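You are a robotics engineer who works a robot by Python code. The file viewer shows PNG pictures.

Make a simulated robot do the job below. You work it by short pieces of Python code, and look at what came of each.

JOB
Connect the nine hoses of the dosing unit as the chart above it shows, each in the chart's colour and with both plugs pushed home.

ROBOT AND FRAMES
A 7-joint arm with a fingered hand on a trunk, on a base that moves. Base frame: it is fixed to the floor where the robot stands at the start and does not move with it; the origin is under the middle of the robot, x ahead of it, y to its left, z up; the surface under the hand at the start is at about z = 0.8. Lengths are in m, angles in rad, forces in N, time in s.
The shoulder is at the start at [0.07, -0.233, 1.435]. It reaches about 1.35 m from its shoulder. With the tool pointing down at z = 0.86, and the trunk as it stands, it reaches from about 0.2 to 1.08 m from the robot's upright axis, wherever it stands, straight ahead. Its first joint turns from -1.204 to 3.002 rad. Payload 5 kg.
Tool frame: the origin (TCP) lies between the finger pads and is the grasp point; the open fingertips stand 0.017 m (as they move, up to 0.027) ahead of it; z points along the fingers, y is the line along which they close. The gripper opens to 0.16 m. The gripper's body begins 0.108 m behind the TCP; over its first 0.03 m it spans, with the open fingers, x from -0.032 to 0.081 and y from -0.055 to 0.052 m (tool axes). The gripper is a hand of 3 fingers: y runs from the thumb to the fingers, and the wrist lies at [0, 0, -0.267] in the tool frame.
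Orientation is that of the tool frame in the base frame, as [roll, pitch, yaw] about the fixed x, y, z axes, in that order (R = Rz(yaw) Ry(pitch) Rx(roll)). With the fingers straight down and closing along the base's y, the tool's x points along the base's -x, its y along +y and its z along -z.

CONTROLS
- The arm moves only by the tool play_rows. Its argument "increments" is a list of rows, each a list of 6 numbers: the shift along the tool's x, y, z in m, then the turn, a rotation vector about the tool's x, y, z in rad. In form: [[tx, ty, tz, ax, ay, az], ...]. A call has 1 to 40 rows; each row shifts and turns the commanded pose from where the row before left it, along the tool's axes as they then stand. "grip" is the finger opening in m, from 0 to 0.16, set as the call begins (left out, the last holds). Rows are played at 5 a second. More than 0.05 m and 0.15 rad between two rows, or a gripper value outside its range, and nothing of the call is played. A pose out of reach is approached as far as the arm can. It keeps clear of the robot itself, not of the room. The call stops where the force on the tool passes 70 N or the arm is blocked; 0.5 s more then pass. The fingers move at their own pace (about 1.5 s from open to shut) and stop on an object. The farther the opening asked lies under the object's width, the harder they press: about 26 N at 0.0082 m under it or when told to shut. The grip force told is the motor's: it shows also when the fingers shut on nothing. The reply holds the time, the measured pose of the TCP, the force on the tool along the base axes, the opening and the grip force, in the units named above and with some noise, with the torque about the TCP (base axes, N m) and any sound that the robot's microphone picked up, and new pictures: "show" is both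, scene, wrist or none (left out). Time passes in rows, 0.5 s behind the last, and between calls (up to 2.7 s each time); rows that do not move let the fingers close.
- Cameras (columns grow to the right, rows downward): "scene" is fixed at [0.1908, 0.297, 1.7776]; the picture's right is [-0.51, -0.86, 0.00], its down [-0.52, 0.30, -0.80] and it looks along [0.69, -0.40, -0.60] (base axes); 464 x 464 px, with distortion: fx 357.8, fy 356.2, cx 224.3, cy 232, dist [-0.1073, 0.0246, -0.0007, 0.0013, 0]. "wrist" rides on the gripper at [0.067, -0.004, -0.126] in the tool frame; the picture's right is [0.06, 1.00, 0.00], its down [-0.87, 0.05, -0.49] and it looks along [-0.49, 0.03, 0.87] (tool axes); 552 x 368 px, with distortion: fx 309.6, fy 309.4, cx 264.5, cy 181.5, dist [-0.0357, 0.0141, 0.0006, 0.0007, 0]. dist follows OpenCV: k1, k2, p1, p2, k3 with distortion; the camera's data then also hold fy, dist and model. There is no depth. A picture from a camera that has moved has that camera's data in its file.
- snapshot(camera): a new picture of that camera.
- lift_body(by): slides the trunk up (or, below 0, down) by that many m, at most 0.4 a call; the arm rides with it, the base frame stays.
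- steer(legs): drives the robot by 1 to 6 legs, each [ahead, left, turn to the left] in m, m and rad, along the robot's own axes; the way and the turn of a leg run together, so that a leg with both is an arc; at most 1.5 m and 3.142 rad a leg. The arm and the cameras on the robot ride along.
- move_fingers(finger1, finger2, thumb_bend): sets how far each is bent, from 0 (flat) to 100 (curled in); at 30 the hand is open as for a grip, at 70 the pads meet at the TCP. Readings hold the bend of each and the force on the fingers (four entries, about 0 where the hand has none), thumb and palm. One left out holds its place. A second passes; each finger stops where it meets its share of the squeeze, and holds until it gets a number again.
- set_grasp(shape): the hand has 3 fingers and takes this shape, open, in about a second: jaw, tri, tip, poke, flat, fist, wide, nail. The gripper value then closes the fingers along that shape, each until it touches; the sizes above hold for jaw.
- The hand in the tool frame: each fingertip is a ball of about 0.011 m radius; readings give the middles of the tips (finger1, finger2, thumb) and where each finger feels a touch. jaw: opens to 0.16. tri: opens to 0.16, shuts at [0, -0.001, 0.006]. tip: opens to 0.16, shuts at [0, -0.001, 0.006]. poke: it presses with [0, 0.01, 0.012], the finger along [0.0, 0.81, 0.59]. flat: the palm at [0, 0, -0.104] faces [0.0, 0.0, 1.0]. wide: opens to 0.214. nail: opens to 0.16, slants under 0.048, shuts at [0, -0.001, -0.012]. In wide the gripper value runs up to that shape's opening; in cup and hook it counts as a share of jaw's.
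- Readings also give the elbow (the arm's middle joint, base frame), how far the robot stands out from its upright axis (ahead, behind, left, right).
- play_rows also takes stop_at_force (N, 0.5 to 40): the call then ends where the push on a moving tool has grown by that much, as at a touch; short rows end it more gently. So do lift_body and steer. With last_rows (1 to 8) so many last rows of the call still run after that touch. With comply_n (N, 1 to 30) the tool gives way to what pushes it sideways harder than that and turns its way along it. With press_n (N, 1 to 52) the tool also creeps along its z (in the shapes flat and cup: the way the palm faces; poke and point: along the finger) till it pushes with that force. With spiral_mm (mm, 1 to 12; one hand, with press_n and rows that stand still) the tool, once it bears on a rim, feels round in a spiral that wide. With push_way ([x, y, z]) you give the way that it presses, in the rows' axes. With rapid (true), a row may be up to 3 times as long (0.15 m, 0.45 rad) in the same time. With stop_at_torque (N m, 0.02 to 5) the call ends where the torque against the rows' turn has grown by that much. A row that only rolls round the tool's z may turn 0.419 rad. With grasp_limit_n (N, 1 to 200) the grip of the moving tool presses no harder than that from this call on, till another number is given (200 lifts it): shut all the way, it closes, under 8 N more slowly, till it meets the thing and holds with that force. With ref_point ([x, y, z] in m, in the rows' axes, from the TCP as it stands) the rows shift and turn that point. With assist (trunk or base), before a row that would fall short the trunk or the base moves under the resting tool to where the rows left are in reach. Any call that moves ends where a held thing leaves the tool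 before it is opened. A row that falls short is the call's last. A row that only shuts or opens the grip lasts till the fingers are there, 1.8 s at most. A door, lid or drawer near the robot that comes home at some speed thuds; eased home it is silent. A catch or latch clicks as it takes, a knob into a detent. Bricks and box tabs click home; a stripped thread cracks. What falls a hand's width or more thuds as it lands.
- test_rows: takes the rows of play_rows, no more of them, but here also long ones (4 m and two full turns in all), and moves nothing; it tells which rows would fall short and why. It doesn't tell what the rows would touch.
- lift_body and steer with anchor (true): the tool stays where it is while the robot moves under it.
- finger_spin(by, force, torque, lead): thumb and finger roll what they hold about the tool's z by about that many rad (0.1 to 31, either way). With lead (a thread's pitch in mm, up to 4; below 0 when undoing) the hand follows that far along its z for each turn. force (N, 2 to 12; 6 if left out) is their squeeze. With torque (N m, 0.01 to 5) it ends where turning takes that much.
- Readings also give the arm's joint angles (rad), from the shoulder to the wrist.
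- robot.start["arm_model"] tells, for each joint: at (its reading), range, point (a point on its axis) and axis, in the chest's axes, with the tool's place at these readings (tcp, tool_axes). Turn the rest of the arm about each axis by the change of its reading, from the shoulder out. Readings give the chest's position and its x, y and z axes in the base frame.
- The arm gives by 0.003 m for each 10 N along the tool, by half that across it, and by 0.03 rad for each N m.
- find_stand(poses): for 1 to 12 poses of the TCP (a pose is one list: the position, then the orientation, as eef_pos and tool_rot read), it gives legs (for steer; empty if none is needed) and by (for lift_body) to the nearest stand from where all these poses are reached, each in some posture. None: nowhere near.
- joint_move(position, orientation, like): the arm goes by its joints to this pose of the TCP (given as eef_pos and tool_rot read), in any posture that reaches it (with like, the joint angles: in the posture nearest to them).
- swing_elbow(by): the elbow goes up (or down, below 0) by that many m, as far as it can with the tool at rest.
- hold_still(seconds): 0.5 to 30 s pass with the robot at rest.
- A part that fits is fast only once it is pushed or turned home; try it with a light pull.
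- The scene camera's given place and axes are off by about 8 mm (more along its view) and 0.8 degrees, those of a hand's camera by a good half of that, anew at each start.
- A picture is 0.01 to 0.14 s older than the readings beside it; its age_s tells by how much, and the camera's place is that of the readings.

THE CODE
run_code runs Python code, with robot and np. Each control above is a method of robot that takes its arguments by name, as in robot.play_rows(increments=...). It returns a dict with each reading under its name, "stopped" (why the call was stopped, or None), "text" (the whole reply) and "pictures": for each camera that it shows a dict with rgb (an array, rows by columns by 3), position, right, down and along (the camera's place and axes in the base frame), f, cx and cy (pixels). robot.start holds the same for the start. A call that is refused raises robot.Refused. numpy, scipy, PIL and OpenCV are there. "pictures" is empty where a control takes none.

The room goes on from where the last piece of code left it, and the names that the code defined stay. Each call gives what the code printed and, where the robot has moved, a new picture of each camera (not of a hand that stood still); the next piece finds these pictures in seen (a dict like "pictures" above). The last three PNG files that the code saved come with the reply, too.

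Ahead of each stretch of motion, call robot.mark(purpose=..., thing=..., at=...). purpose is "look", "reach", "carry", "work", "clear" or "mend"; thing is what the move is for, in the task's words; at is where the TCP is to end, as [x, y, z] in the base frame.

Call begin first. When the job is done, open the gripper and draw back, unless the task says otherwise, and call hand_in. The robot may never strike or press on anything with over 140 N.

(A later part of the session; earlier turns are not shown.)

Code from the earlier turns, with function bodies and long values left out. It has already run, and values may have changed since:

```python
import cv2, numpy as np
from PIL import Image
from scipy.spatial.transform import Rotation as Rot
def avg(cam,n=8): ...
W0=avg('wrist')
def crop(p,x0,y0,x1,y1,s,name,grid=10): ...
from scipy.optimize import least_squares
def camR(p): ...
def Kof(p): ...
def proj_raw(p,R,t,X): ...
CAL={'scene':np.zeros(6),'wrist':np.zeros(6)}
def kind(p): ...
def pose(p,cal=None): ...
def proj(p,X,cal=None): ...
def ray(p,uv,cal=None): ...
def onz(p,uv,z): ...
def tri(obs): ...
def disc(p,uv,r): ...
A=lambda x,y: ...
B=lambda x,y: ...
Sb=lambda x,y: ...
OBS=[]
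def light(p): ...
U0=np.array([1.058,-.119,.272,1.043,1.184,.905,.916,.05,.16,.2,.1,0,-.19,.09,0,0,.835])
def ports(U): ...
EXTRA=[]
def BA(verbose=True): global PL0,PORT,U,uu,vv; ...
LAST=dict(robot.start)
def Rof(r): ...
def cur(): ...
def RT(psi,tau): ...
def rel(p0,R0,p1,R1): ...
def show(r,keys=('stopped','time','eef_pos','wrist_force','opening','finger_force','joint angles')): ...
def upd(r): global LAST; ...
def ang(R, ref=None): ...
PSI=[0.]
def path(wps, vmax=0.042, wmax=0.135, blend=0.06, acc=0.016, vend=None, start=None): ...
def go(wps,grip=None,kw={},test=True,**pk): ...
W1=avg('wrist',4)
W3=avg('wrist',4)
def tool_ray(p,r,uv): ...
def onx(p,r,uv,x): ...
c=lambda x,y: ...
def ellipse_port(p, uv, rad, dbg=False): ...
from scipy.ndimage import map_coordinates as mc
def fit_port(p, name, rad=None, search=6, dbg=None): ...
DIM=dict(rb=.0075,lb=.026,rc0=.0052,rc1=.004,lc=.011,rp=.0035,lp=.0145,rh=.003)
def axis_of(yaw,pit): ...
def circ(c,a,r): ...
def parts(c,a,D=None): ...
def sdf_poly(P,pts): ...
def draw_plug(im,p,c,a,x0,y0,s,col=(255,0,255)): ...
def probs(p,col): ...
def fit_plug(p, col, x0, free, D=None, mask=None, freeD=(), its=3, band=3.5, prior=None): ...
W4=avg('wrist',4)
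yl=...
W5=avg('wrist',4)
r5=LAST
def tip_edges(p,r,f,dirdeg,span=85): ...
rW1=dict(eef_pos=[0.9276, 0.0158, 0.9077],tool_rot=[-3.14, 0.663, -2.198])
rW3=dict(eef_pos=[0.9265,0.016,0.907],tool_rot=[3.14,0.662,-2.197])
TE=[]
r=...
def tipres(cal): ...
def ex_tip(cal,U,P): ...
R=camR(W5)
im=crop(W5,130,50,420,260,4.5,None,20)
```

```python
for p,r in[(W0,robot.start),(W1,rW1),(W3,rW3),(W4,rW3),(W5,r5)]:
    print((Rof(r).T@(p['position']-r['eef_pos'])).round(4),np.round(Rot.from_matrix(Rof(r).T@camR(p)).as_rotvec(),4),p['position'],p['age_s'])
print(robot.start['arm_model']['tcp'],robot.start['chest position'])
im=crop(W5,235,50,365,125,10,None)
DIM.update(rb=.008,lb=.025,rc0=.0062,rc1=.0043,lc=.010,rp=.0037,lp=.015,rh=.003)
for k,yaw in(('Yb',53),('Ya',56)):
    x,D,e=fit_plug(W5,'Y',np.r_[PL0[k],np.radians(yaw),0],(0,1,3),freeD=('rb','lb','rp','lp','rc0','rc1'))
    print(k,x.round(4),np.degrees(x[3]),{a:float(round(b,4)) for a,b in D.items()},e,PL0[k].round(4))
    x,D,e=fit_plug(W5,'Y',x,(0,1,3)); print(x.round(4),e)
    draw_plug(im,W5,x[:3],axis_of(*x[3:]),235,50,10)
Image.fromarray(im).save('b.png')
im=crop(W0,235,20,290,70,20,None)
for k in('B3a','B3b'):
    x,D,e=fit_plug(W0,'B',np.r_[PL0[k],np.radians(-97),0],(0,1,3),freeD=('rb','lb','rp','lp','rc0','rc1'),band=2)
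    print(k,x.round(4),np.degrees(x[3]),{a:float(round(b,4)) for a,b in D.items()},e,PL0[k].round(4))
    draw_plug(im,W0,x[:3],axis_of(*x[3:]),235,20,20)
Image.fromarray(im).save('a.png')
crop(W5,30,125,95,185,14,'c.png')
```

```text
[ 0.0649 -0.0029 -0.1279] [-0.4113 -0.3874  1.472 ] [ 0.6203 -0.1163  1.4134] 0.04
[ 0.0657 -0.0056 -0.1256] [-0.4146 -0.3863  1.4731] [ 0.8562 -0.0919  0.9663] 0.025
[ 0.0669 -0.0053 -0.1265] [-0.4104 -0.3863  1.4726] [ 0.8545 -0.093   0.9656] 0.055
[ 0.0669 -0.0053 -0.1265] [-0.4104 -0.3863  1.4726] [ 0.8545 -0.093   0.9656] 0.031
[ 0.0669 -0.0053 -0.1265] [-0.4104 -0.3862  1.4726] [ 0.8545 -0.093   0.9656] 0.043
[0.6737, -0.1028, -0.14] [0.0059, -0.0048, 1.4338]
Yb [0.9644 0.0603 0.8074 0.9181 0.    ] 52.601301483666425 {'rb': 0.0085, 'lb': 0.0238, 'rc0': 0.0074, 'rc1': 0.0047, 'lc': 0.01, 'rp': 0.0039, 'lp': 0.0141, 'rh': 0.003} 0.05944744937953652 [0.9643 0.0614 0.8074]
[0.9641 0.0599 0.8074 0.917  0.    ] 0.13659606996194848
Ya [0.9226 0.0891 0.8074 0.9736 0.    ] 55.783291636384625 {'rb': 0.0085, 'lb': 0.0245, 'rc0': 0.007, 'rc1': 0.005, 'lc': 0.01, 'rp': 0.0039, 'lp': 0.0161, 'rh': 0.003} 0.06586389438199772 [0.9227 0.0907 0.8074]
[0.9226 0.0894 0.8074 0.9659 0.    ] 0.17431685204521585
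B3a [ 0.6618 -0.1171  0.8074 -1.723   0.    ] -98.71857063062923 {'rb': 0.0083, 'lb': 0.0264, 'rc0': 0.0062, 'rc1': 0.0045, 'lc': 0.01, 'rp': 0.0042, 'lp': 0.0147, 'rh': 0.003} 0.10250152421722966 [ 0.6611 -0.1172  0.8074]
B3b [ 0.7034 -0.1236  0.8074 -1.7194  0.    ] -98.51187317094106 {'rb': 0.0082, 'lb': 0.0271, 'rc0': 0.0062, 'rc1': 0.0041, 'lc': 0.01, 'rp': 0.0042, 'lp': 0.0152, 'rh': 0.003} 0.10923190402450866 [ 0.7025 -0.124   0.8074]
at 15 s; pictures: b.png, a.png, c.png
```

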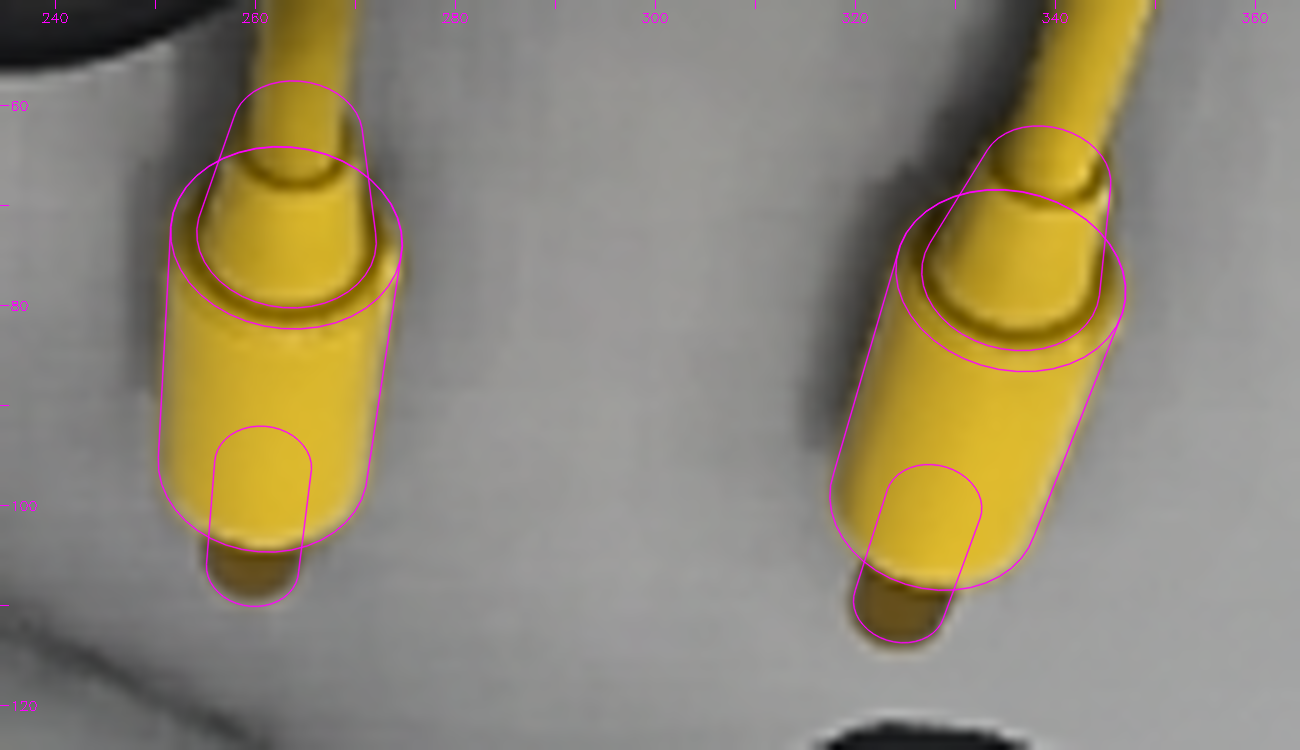

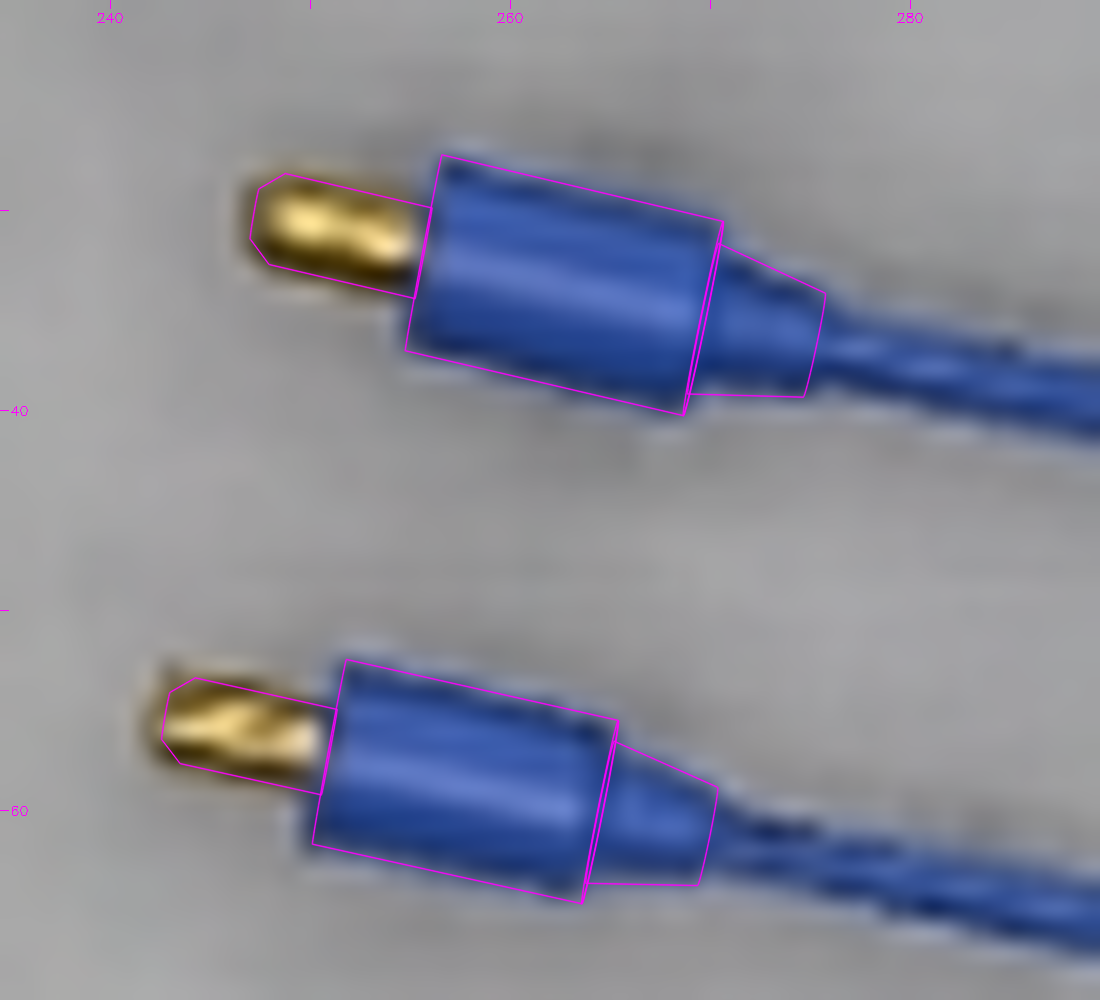

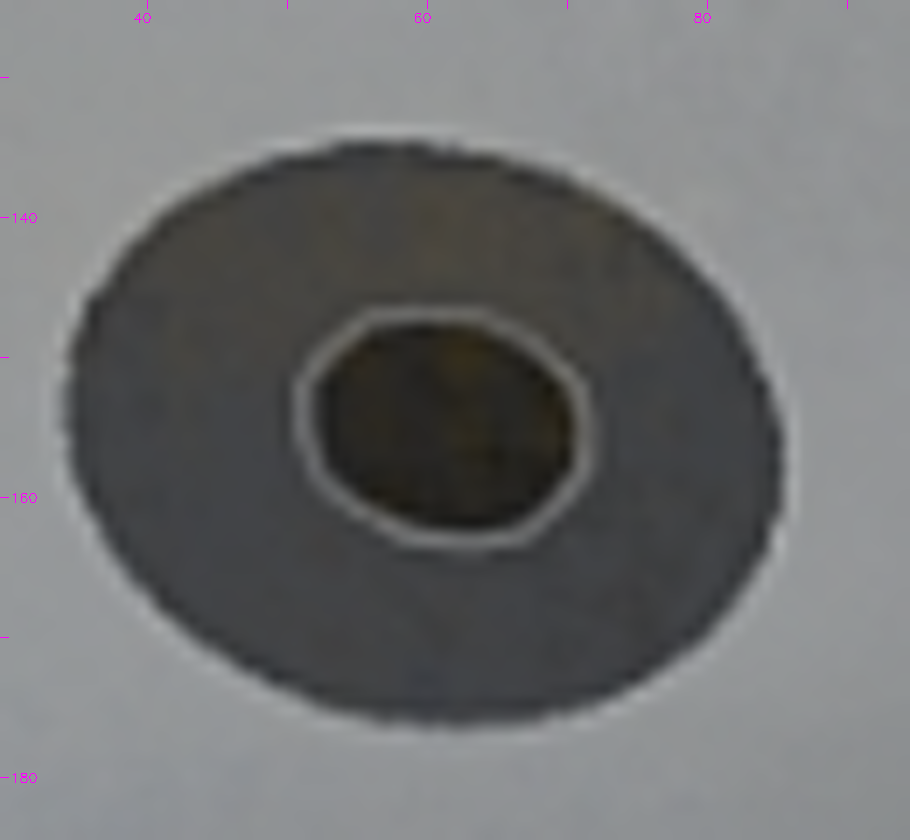

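```python
MP=Rof(r5).T@(W5['position']-r5['eef_pos']); MR=Rof(r5).T@camR(W5)
def from_tcp(p,r):
    q=dict(p); R=Rof(r)@MR; q['position']=np.array(r['eef_pos'])+Rof(r)@MP; q['right'],q['down'],q['along']=R.T; return q
for p,r in[(W1,rW1),(W3,rW3),(W5,r5)]:
    q=from_tcp(p,r)
    print([fit_port(p,k)[1].round(2) for k in('KIT','WASH')],[fit_port(q,k)[1].round(2) for k in('KIT','WASH')])
```

```text
[array([0.75, 2.65]), array([-0.66,  1.31])] [array([-1.41,  0.77]), array([-0.8 , -0.06])]
[array([0.07, 0.01]), array([-0.04, -0.2 ])] [array([0.02, 0.14]), array([-0.04, -0.12])]
[array([0.02, 0.06]), array([-0.02, -0.28])] [array([0.02, 0.06]), array([-0.02, -0.28])]
at 15 s; pictures: none, as the robot has not moved
```

```python
def look(n=4):
    return from_tcp(avg('wrist',n),LAST)
def repic(p,r): 
    q=from_tcp(p,r); p.update({k:q[k] for k in('position','right','down','along')})
repic(W0,robot.start);repic(W1,rW1);repic(W3,rW3);repic(W4,rW3)
import inspect
def BA(verbose=True):
    global U,PORT,PL0,uu,vv
    names=sorted({o[1] for o in OBS if o[1][0]=='p'})
    init=[onz([o for o in OBS if o[1]==n][-1][0],[o for o in OBS if o[1]==n][-1][2],.808)[:2] for n in names]
    groups={}
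    for o in OBS: groups.setdefault(id(o[0]),[]).append(o)
    gs=list(groups.values())
    x0=np.r_[CAL['scene'],CAL['wrist'],U0,np.ravel(init),np.zeros(6*len(gs))]
    def un(x):
        P=ports(x[12:29]); 
        for i,n in enumerate(names): P[n]=np.r_[x[29+2*i:31+2*i],x[28]]
        return {'scene':x[:6],'wrist':x[6:12]},P
    o0=29+2*len(names)
    def res(x):
        cal,P=un(x); r=[]
        for gi,g in enumerate(gs):
            d=x[o0+6*gi:o0+6*gi+6]; k=kind(g[0][0]); c=dict(cal); c[k]=cal[k]+d
            r.append(((proj(g[0][0],np.array([P[o[1]] for o in g]),c)-np.array([o[2] for o in g]))/np.array([o[3] for o in g])[:,None]).ravel())
            r.append(d/np.array([.001]*3+[.002]*3)*(1 if k=='wrist' else 300))
        r.append(x[:6]/np.array([.006,.006,.01,.01,.01,.01])); r.append(x[6:12]/np.array([.003,.003,.006,.006,.006,.006]))
        for f in EXTRA: r.append(np.atleast_1d(f(cal,x[12:29],P)))
        return np.concatenate(r)
    s=least_squares(res,x0,loss='soft_l1',f_scale=2,x_scale=.001)
    cal,P=un(s.x); CAL.update(cal); U=s.x[12:29]; U0[:]=U; PORT=ports(U); PL0={n[1:]:P[n] for n in names}
    uu=np.array([np.cos(U[2]),np.sin(U[2]),0]); vv=np.array([-uu[1],uu[0],0])
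    sd=np.sqrt(np.diag(np.linalg.inv(s.jac.T@s.jac)))
    if verbose:
        print('rms',np.sqrt(np.mean(s.fun**2)).round(2),'cal',{k:v.round(4) for k,v in cal.items()},'sd wrist',sd[6:12].round(4)); print('U',U.round(4),'\nsd',sd[12:29].round(4))
    return s
np.set_printoptions(suppress=True,linewidth=160)
s=BA()
DIM.update(rb=.008,lb=.0255,rc0=.0062,rc1=.0043,lc=.010,rp=.0038,lp=.015,rh=.003)
def set_pinch(th,f1):
    global PM,PR
    th=np.array(th);f1=np.array(f1); PM=(th+f1)/2; y=(f1-th)/np.linalg.norm(f1-th); z=np.array([0,0,1.])-y*y[2]; z/=np.linalg.norm(z); PR=np.stack([np.cross(y,z),y,z],1)
set_pinch([0,-.0153,-.0037],[.015,.0173,.0055])
def tcp(): return np.array(LAST['eef_pos']),Rof(LAST)
def cur():
    p,R=tcp(); return p+R@PM,R@PR
def to_tcp(p,R): Rt=R@PR.T; return p-Rt@PM,Rt
_rel=rel
def rel(p0,R0,p1,R1):
    a,A_=to_tcp(p0,R0); b,B_=to_tcp(p1,R1); return list(A_.T@(b-a))+list(Rot.from_matrix(A_.T@B_).as_rotvec())
def go(wps,kw={},test=True,**pk):
    rows,poses=path(wps,**pk)
    if test and 'assist' not in kw:
        t=robot.test_rows(increments=rows[:40])
        if not t['text'].startswith('every row'): raise RuntimeError(t['text'])
    for i in range(0,len(rows),40):
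        r=upd(robot.play_rows(increments=rows[i:i+40],**kw))
        if r['stopped']: break
    p,R=cur(); PSI[0]=ang(R,wps[-1][1])[0]
    print(len(rows),'rows; err mm',((p-wps[-1][0])*1000).round(1),'ang',np.round(ang(R,PSI[0]),1),'bank',np.degrees(np.arcsin(R[2,1])).round(1),'|',r['stopped'],'t',r['time'],'F',r['wrist_force'],'ff',r['finger forces'],r.get('sound',''))
    return r
def mark(purpose,thing,p,R=None): robot.mark(purpose=purpose,thing=thing,at=[round(float(x),4) for x in to_tcp(np.array(p),R if R is not None else cur()[1])[0]])
TAU=40
x,_,e=fit_plug(W5,'Y',np.r_[PL0['Yb'],np.radians(53),0],(0,1,3)); print(x,e)
a=axis_of(x[3],0); psi=np.degrees(x[3]); R=RT(psi,TAU); G=x[:3]-a*.0025-R[:,1]*.0025+[0,0,.0035]
mark('reach','yellow hose plug',G,R)
r=go([(G+[0,0,.022]-a*.004,psi,TAU)])
print(r['fingertips'],r['joint angles'])
W6=look();S6=avg('scene',3)
im=crop(W6,130,50,420,260,4.5,None,20); draw_plug(im,W6,x[:3],a,130,50,4.5); Image.fromarray(im).save('a.png'); crop(S6,120,250,240,360,9,'b.png')
```

```text
rms 0.57 cal {'scene': array([ 0.0045, -0.0031,  0.0019, -0.0125, -0.0028, -0.0023]), 'wrist': array([-0.0004, -0.0042,  0.0092, -0.0059, -0.0005, -0.0011])} sd wrist [0.0004 0.0005 0.0013 0.0027 0.0027 0.0029]
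U [ 1.0635 -0.1215  0.2745  1.0266  1.1706  0.885   0.8876  0.0501  0.16    0.2     0.1    -0.0002 -0.2     0.0999  0.0001 -0.001   0.8081] 
sd [0.0013 0.0014 0.0037 0.0013 0.0015 0.0013 0.0016 0.0001 0.0002 0.0003 0.0002 0.0007 0.0004 0.0002 0.0007 0.0008 0.002 ]
[0.96370596 0.05954395 0.80805626 0.91937623 0.        ] 0.13939706142641026
Traceback (most recent call last):
  File "code19", line 67, in <module>
    r=go([(G+[0,0,.022]-a*.004,psi,TAU)])
  File "code19", line 57, in go
    r=upd(robot.play_rows(increments=rows[i:i+40],**kw))
          ~~~~~~~~~~~~~~~^^^^^^^^^^^^^^^^^^^^^^^^^^^^^^
Refused: row 3 steps farther than a row can; nothing moved
at 15 s; pictures: scene, wrist
```

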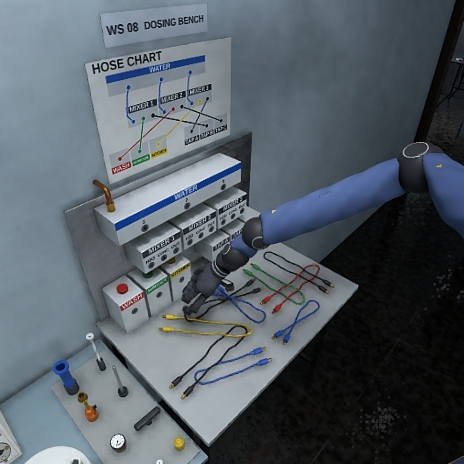

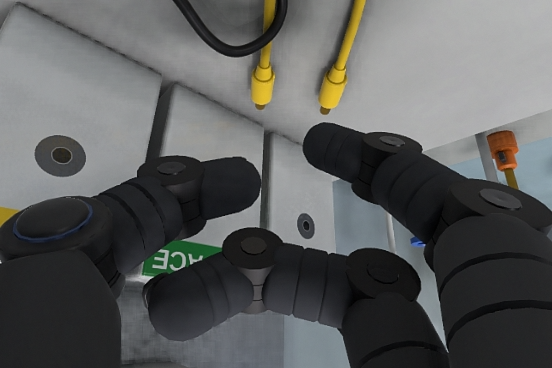

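```python
_path=path
def path(wps,vmax=.042,wmax=.135,acc=.016,**k):
    f=1.
    while True:
        rows,poses=_path(wps,vmax=vmax*f,wmax=wmax*f,acc=acc*f,**k); A_=np.array(rows)
        if np.linalg.norm(A_[:,:3],axis=1).max()<.048 and np.linalg.norm(A_[:,3:],axis=1).max()<.145: return rows,poses
        f*=.9
mark('reach','yellow hose plug',G,R)
r=go([(G+[0,0,.022]-a*.004,psi,TAU)])
print(r['fingertips'],r['joint angles'])
W6=look();S6=avg('scene',3)
im=crop(W6,130,50,420,260,4.5,None,20); draw_plug(im,W6,x[:3],a,130,50,4.5); Image.fromarray(im).save('a.png'); crop(S6,120,250,240,360,9,'b.png')
```

```text
7 rows; err mm [ 0.  -4.3  1.6] ang [52.4 39.9] bank -0.2 | None t 17.0 F [0.6, -0.1, 0.3] ff [0.1, 0.0, 0.0, 0.0, 0.0, 0.0] 
[[0.0151, 0.0251, 0.0057], [-0.0159, -0.0247, -0.0521], [0.0004, -0.0158, -0.004]] [1.382, 0.379, -1.967, 1.171, -0.394, 0.307, 0.365]
at 17 s; pictures: scene, wrist, a.png, b.png
```

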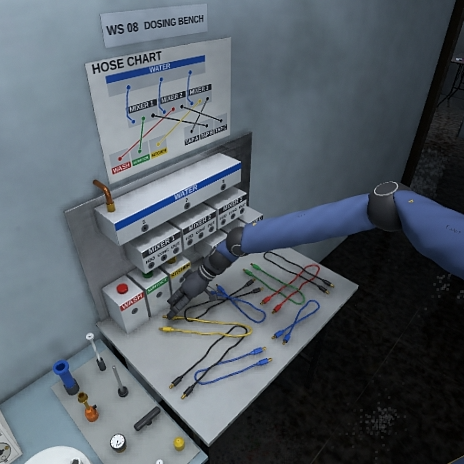

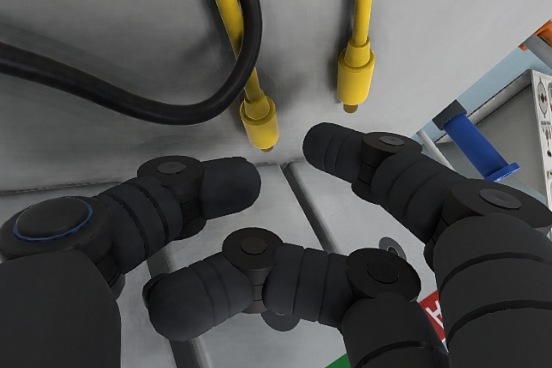

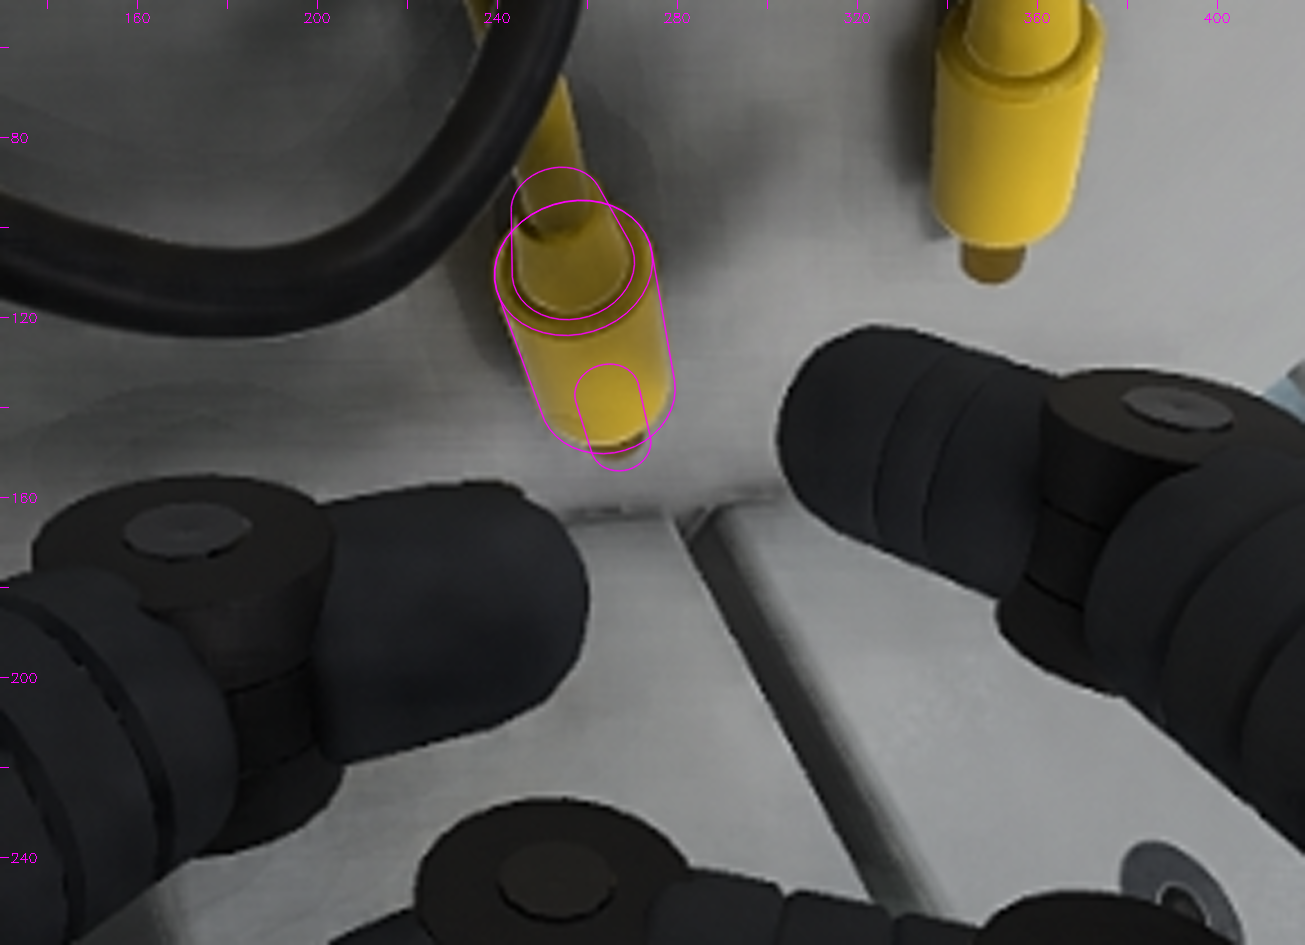

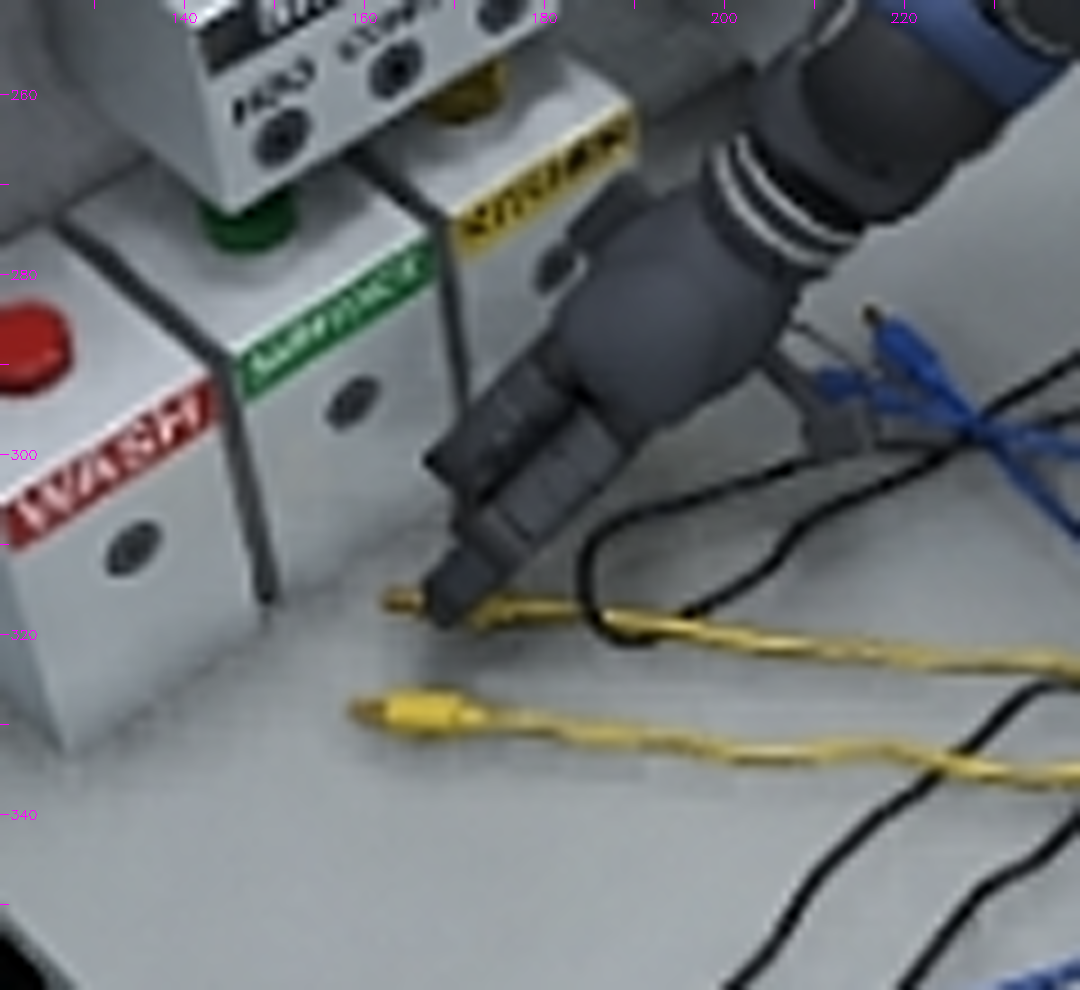

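```python
p_before=cur()[0]
r=upd(robot.hold_still(seconds=.5)); print('settle',((cur()[0]-p_before)*1000).round(1))
W6=look()
def hand_mask(p):
    I=p['rgb'].astype(float); dark=(I.mean(2)<55)&((I.max(2)-I.min(2))<22)
    dark=cv2.morphologyEx(dark.astype(np.uint8),cv2.MORPH_OPEN,np.ones((7,7),np.uint8))
    return cv2.dilate(dark,np.ones((5,5),np.uint8))==0
x6,_,e=fit_plug(W6,'Y',x,(0,1,3),mask=hand_mask(W6)); print(x6,e)
a=axis_of(x[3],0); G=x6[:3]-a*.0025-R[:,1]*.0025+[0,0,.0035]
r=go([(G+[0,0,.012],psi,TAU),(G+[0,0,-.005],psi,TAU)],vmax=.005,acc=.005,blend=.004,kw=dict(stop_at_force=2.5))
p,Rp=cur(); print(p,G); 
pt,Rt=tcp(); print([ (pt+Rt@np.array(f)).round(4) for f in r['fingertips']]); print(r['text'])
W7=look()
im=crop(W7,130,50,420,260,4.5,None,20); draw_plug(im,W7,x6[:3],a,130,50,4.5); Image.fromarray(im).save('a.png')
```

```text
settle [-0.3  2.3 -1.8]
[0.9621189  0.05842041 0.80805626 0.91468823 0.        ] 0.17394471722058225
7 rows; err mm [ 2.5 -1.   6.1] ang [52.7 40. ] bank -0.3 | stopped in row 7: the force on the tool changed by as much as was asked; the commanded pose now lies on the row's line, as far along as the tool got t 19.4 F [-0.1, -0.1, -0.9] ff [0.0, 0.1, 0.0, 0.0, 0.0, 0.1] 
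[0.96510461 0.05393802 0.81266383] [0.96259116 0.05491656 0.81155626]
[array([0.9457, 0.0705, 0.8158]), array([0.989 , 0.011 , 0.8527]), array([0.9786, 0.0418, 0.8151])]
time: 19.4
eef_pos: [0.9714, 0.0554, 0.8167]
tool_rot: [2.61, 0.532, -2.708]
wrist_force: [-0.1, -0.1, -0.9]
moment: [0.0, 0.0, -0.01]
opening: 0.0283
finger_force: 0.0
shape: fingers
bend: [63.0, 100.0, 64.0]
finger forces: [0.0, 0.1, 0.0, 0.0, 0.0, 0.1]
fingertips: [[0.0151, 0.0251, 0.0057], [-0.0159, -0.0247, -0.0521], [0.0001, -0.0142, -0.0062]]
joint angles: [1.353, 0.358, -1.965, 1.127, -0.386, 0.316, 0.346]
elbow: [0.5916, -0.3982, 1.3051]
joints allow a turn about the tool's z of: [4.189, -3.84]
trunk travel left (down, up): [-0.823, 0.117]
robot x, y, heading: [-0.0028, -0.0001, -0.001]
stands out: [1.021, 0.28, 0.28, 0.501]
chest position: [0.0084, -0.0054, 1.4326]
chest axes: [[1.0, 0.0001, -0.0059], [-0.0001, 1.0, 0.0029], [0.0059, -0.0029, 1.0]]
stopped in row 7: the force on the tool changed by as much as was asked; the commanded pose now lies on the row's line, as far along as the tool got
at 19 s; pictures: scene, wrist, a.png
```

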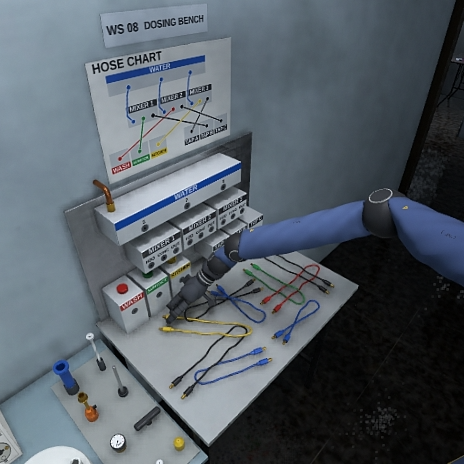

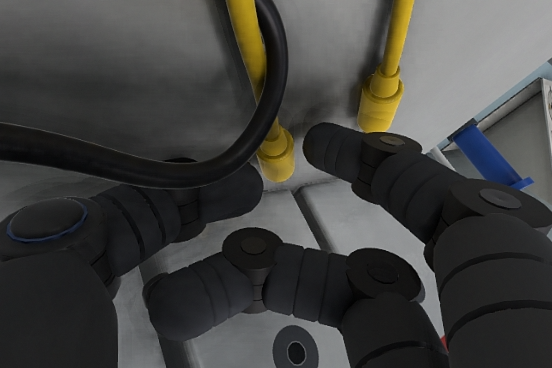

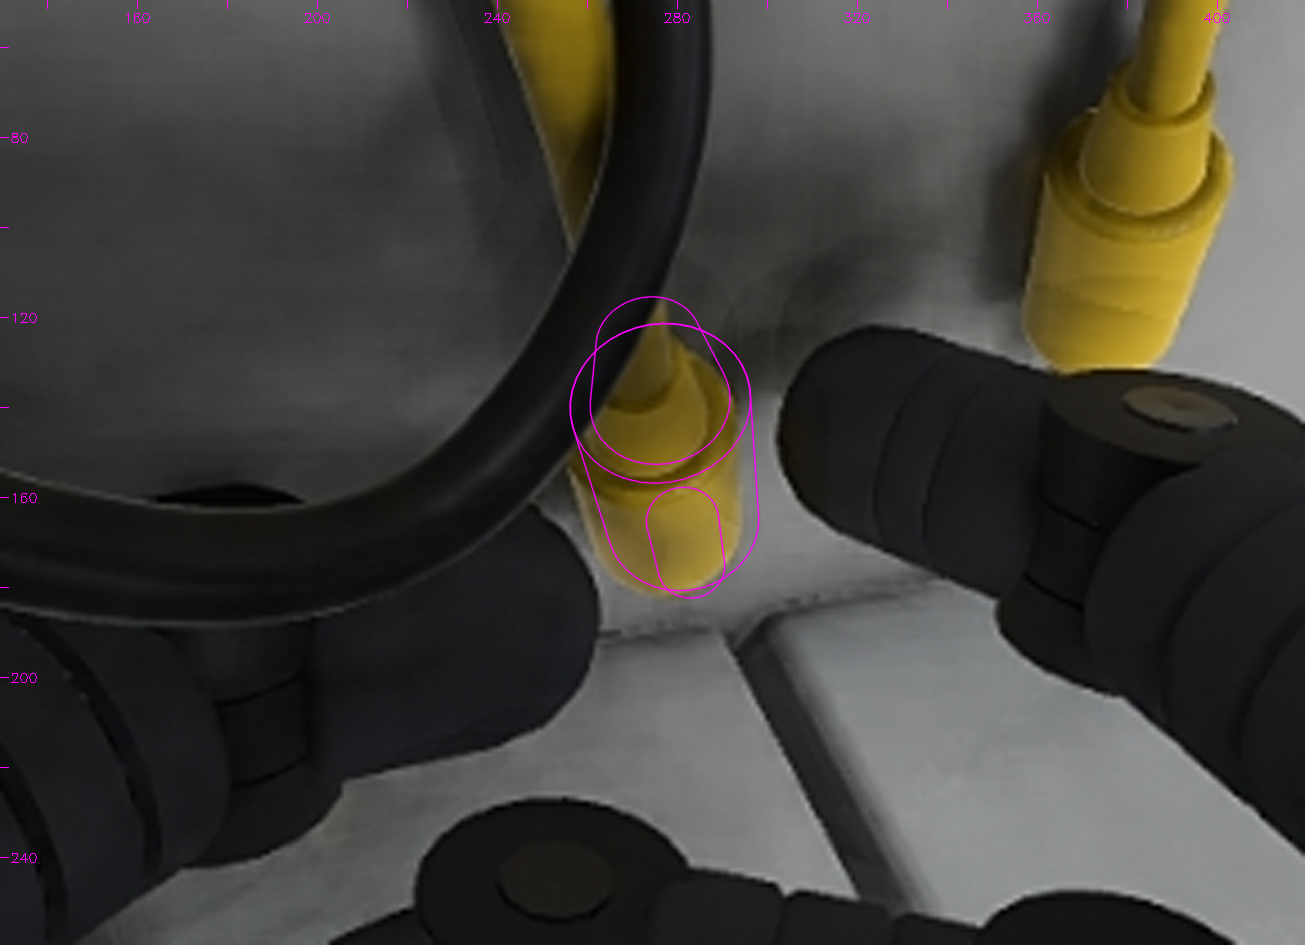

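```python
raw=avg('wrist',2)
print('cam in tool',(Rof(LAST).T@(raw['position']-LAST['eef_pos'])).round(4),MP.round(4),Rot.from_matrix((Rof(LAST)@MR).T@camR(raw)).as_rotvec())
def inP(c,a):
    p,R=cur(); psi,tau=ang(R); H=np.stack([axis_of(np.radians(psi),0),R[:,1],np.cross(axis_of(np.radians(psi),0),R[:,1])],1)
    b=H.T@a; return (H.T@(c-p)*1000).round(1),np.degrees([np.arctan2(b[1],b[0]),np.arcsin(b[2])]).round(1)
m=hand_mask(W7)
for free in((0,1,3),(0,1,2,3)):
    x7,_,e=fit_plug(W7,'Y',x6,free,mask=m); print(x7,e,inP(x7[:3],axis_of(*x7[3:])))
    xa,_,e=fit_plug(W7,'Y',np.r_[0.9220,0.0885,.808,.966,0],free,mask=m); print('Ya',xa,e)
    xa,_,e=fit_plug(W6,'Y',np.r_[0.9220,0.0885,.808,.966,0],free,mask=hand_mask(W6)); print('Ya6',xa,e)
    xa,_,e=fit_plug(W5,'Y',np.r_[0.9220,0.0885,.808,.966,0],free); print('Ya5',xa,e)
print(fit_port(W7,'SURF',search=12))
im=crop(W7,220,60,420,220,6.5,None,20); draw_plug(im,W7,x7[:3],axis_of(*x7[3:]),220,60,6.5); Image.fromarray((255*(im/255.)**.7).astype(np.uint8)).save('a.png')
```

```text
cam in tool [ 0.0658 -0.0041 -0.1258] [ 0.0669 -0.0053 -0.1265] [ 0.0003768  -0.0007076   0.00275978]
[0.96275127 0.05684894 0.80805626 0.89601503 0.        ] 0.13122520984007852 (array([ 0.9,  3.7, -4.6]), array([-1.3, -0. ]))
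Ya [0.92260264 0.08637026 0.808      0.98108281 0.        ] 0.15604866403089246
Ya6 [0.92149042 0.08787512 0.808      0.96857023 0.        ] 0.14622469966665713
Ya5 [0.92204726 0.08887576 0.808      0.9697379  0.        ] 0.16761017025370234
[0.96238053 0.05623011 0.80832169 0.8978748  0.        ] 0.13064242289116013 (array([ 0.2,  3.6, -4.3]), array([-1.2, -0. ]))
Ya [0.92245861 0.08504539 0.80855113 0.98384929 0.        ] 0.15579425373241346
Ya6 [0.92088375 0.08461084 0.80959846 0.97873229 0.        ] 0.138687125992461
Ya5 [0.9190236  0.08061805 0.81468574 0.97679688 0.        ] 0.09067029890675656
(array([295.90614834, 353.33709774]), array([-1.95136801,  0.68566356]), np.float64(1.0183038703130107), 34, 0.3586644064003482)
at 19 s; pictures: a.png
```

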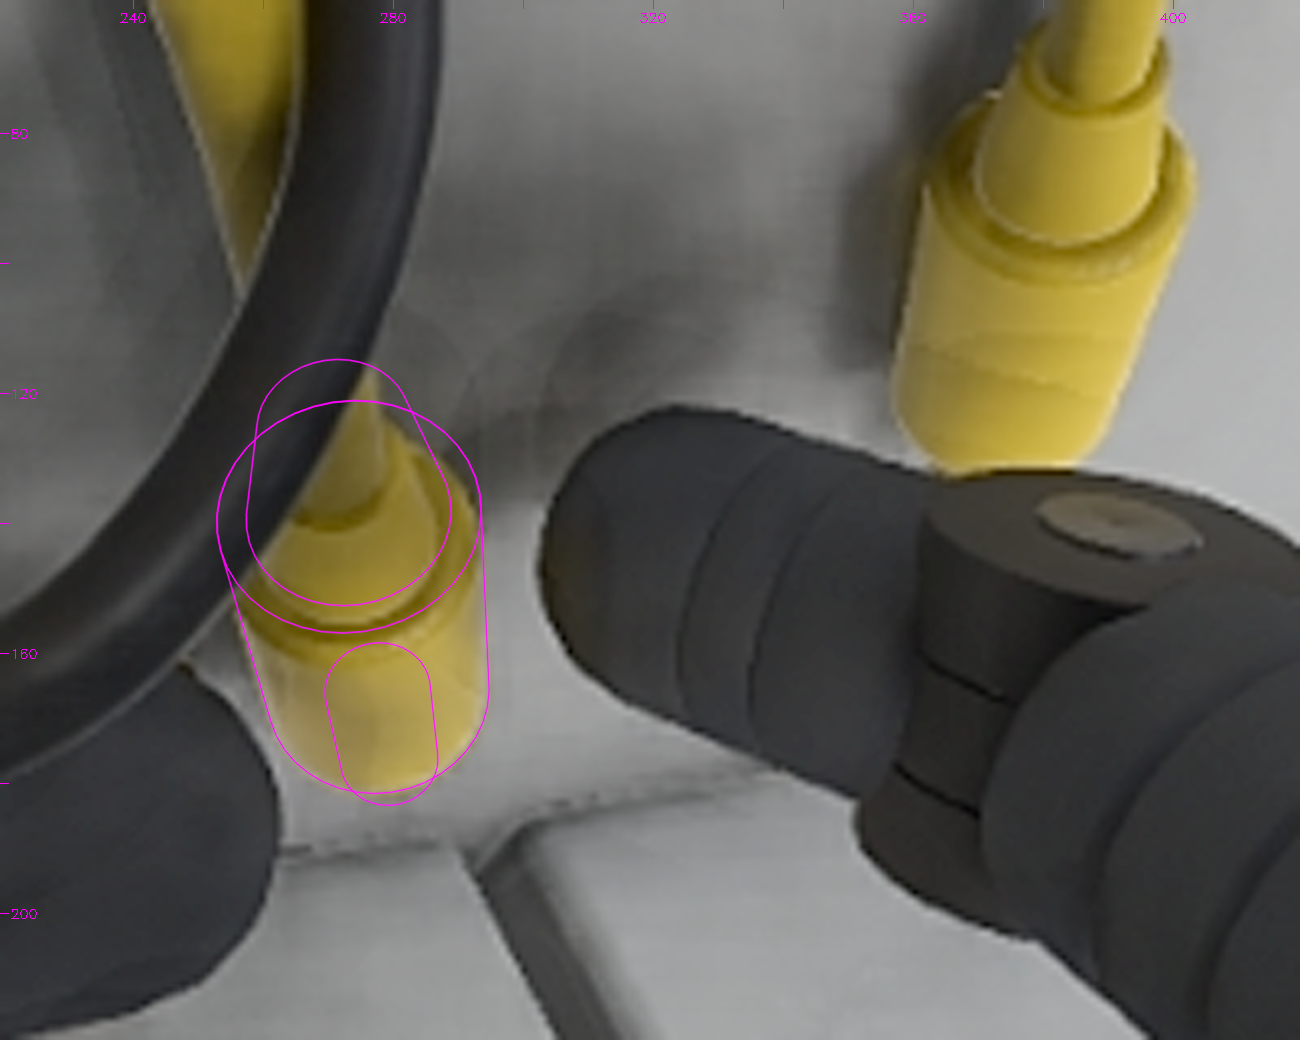

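```python
def Hf():
    p,R=cur(); psi,tau=ang(R); f=axis_of(np.radians(psi),0); return np.stack([f,np.cross([0,0,1.],f),[0,0,1.]],1)
def shift(d,n=1,extra=0,**kw):
    p,R=cur(); row=[float(v) for v in rel(p,R,p+np.array(d)/n,R)]
    r=upd(robot.play_rows(increments=[row]*n+[[0.]*6]*extra,**kw)); print('moved',((cur()[0]-p)*1000).round(1),r['stopped'],'t',r['time'],'F',r['wrist_force'],r.get('mean force'),'ff',r['finger forces'],r.get('sound','')); return r
mark('reach','yellow hose plug',G,R)
r=shift(Hf()@np.array([-.001,.001,-.0012]))
r=upd(robot.move_fingers(finger1=78)); print(r['text'])
W8=look()
im=crop(W8,200,80,380,220,7,None,20); Image.fromarray((255*(im/255.)**.7).astype(np.uint8)).save('a.png')
```

```text
moved [-2.  -1.3 -0.6] None t 20.1 F [0.1, 0.6, 2.7] None ff [0.0, 0.1, 0.1, 0.1, 2.0, 0.0] 
time: 21.4
eef_pos: [0.9695, 0.0539, 0.8179]
tool_rot: [2.605, 0.527, -2.712]
wrist_force: [-0.1, -0.4, 4.4]
mean force: [-0.2, 0.28, 3.59]
moment: [0.03, 0.08, -0.03]
opening: 0.0162
finger_force: 12.1
shape: fingers
bend: [70.0, 100.0, 66.0]
finger forces: [13.9, 0.0, 0.1, 0.0, 10.9, 0.1]
fingertips: [[0.0158, 0.0136, 0.0032], [-0.0159, -0.0247, -0.0521], [-0.0002, -0.013, -0.0029]]
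touch: [[0.0143, 0.0069, 0.0052], -, [0.0074, -0.0073, 0.0025]]
joint angles: [1.353, 0.36, -1.963, 1.131, -0.386, 0.316, 0.346]
elbow: [0.5912, -0.4003, 1.3036]
trunk travel left (down, up): [-0.823, 0.117]
robot x, y, heading: [-0.0028, -0.0001, -0.001]
stands out: [1.018, 0.28, 0.28, 0.502]
chest position: [0.0072, -0.004, 1.4329]
chest axes: [[1.0, -0.0001, -0.0053], [0.0001, 1.0, 0.0031], [0.0053, -0.0031, 1.0]]
at 22 s; pictures: scene, wrist, a.png
```

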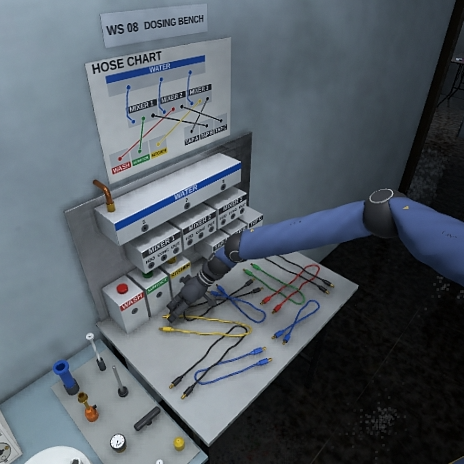

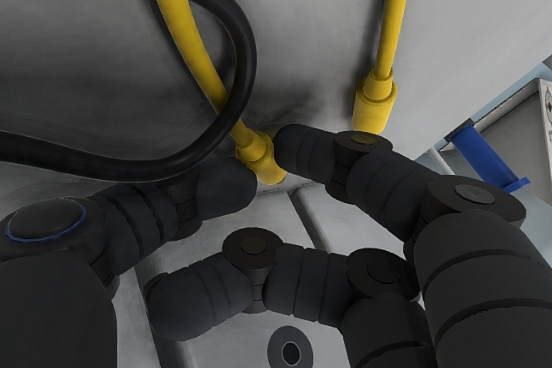

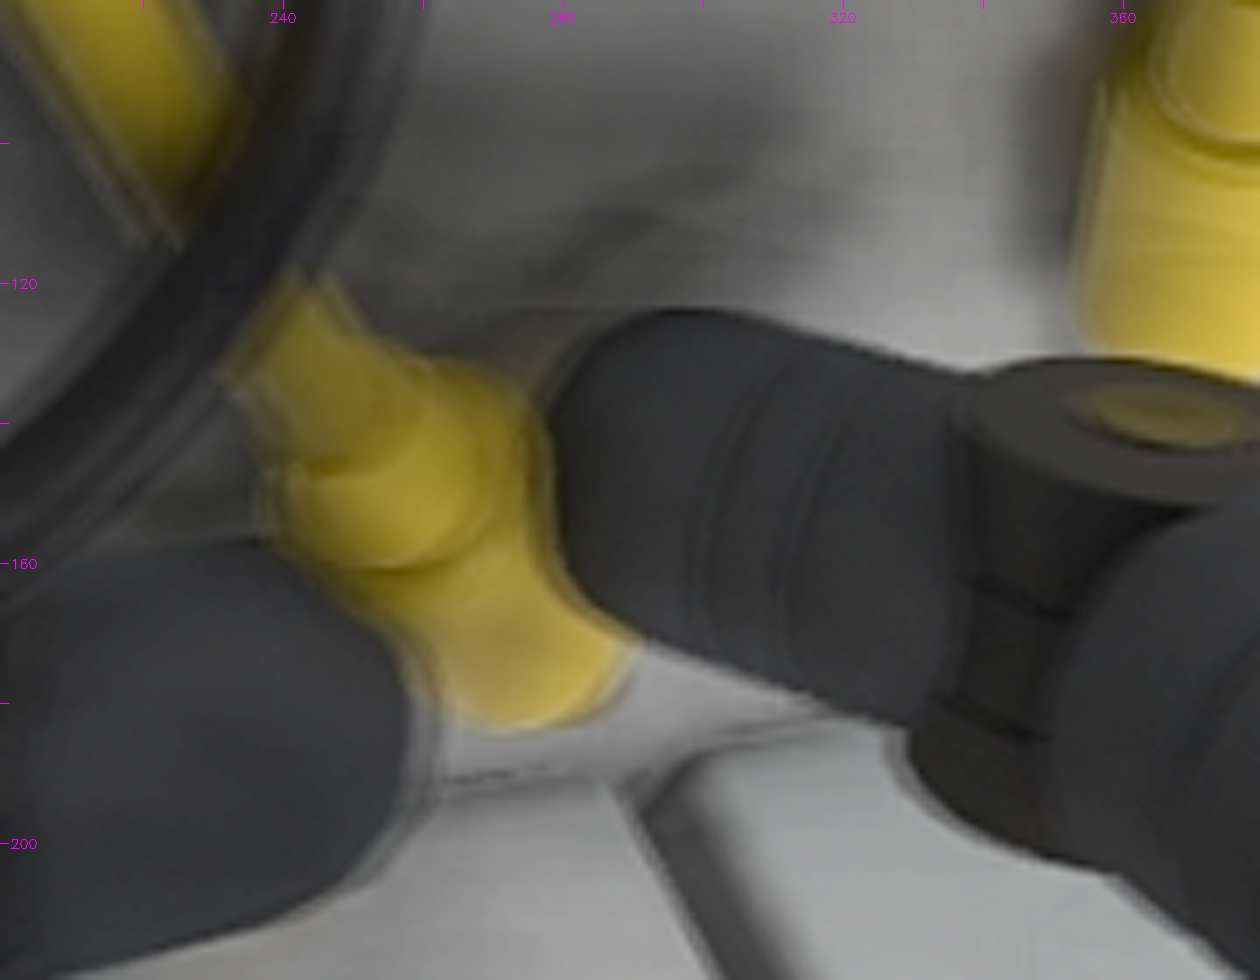

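```python
r=upd(robot.hold_still(seconds=.5)); print(r['fingertips'],r['finger forces'],r.get('touch'),r['mean force'],r['opening'])
W8=look()
m=hand_mask(W8)
p,Rp=cur()
x0=np.r_[p+[0,0,-.004],np.radians(65),0]
for free in((0,1,3),(0,1,3,4)):
    x8,_,e=fit_plug(W8,'Y',x0,free,mask=m); print(x8,e,inP(x8[:3],axis_of(*x8[3:])))
im=crop(W8,200,80,380,220,7,None,20); draw_plug(im,W8,x8[:3],axis_of(*x8[3:]),200,80,7)
for f in r['fingertips']:
    X=np.array(r['eef_pos'])+Rof(r)@np.array(f); uv=proj(W8,X)[0]; Rr,t=pose(W8); d=(X-t)@Rr[:,2]
    cv2.circle(im,tuple(int(x) for x in (uv+.5-[200,80])*7),int(.011/d*309.6*7),(0,255,0),1)
Image.fromarray((255*(im/255.)**.7).astype(np.uint8)).save('a.png')
S8=avg('scene',4); im=crop(S8,145,295,205,340,20,None); draw_plug(im,S8,x8[:3],axis_of(*x8[3:]),145,295,20); Image.fromarray(im).save('b.png')
```

```text
[[0.0146, 0.011, 0.0022], [-0.0159, -0.0247, -0.0521], [0.0001, -0.0168, -0.0035]] [8.4, 0.0, 0.0, 0.0, 8.0, 0.1] [[0.0142, 0.0042, 0.0054], None, [0.0072, -0.0113, 0.0002]] [-0.7, 1.12, 4.81] 0.0166
[0.9623738  0.05218664 0.80908967 1.07570657 0.        ] 0.06940676159425348 (array([-1.5, -2.5, -4. ]), array([ 9.1, -0. ]))
[0.96200872 0.05140697 0.80908967 1.07883967 0.0163348 ] 0.06393190506034241 (array([-2.3, -2.7, -4. ]), array([9.3, 0.9]))
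at 23 s; pictures: scene, wrist, a.png, b.png
```

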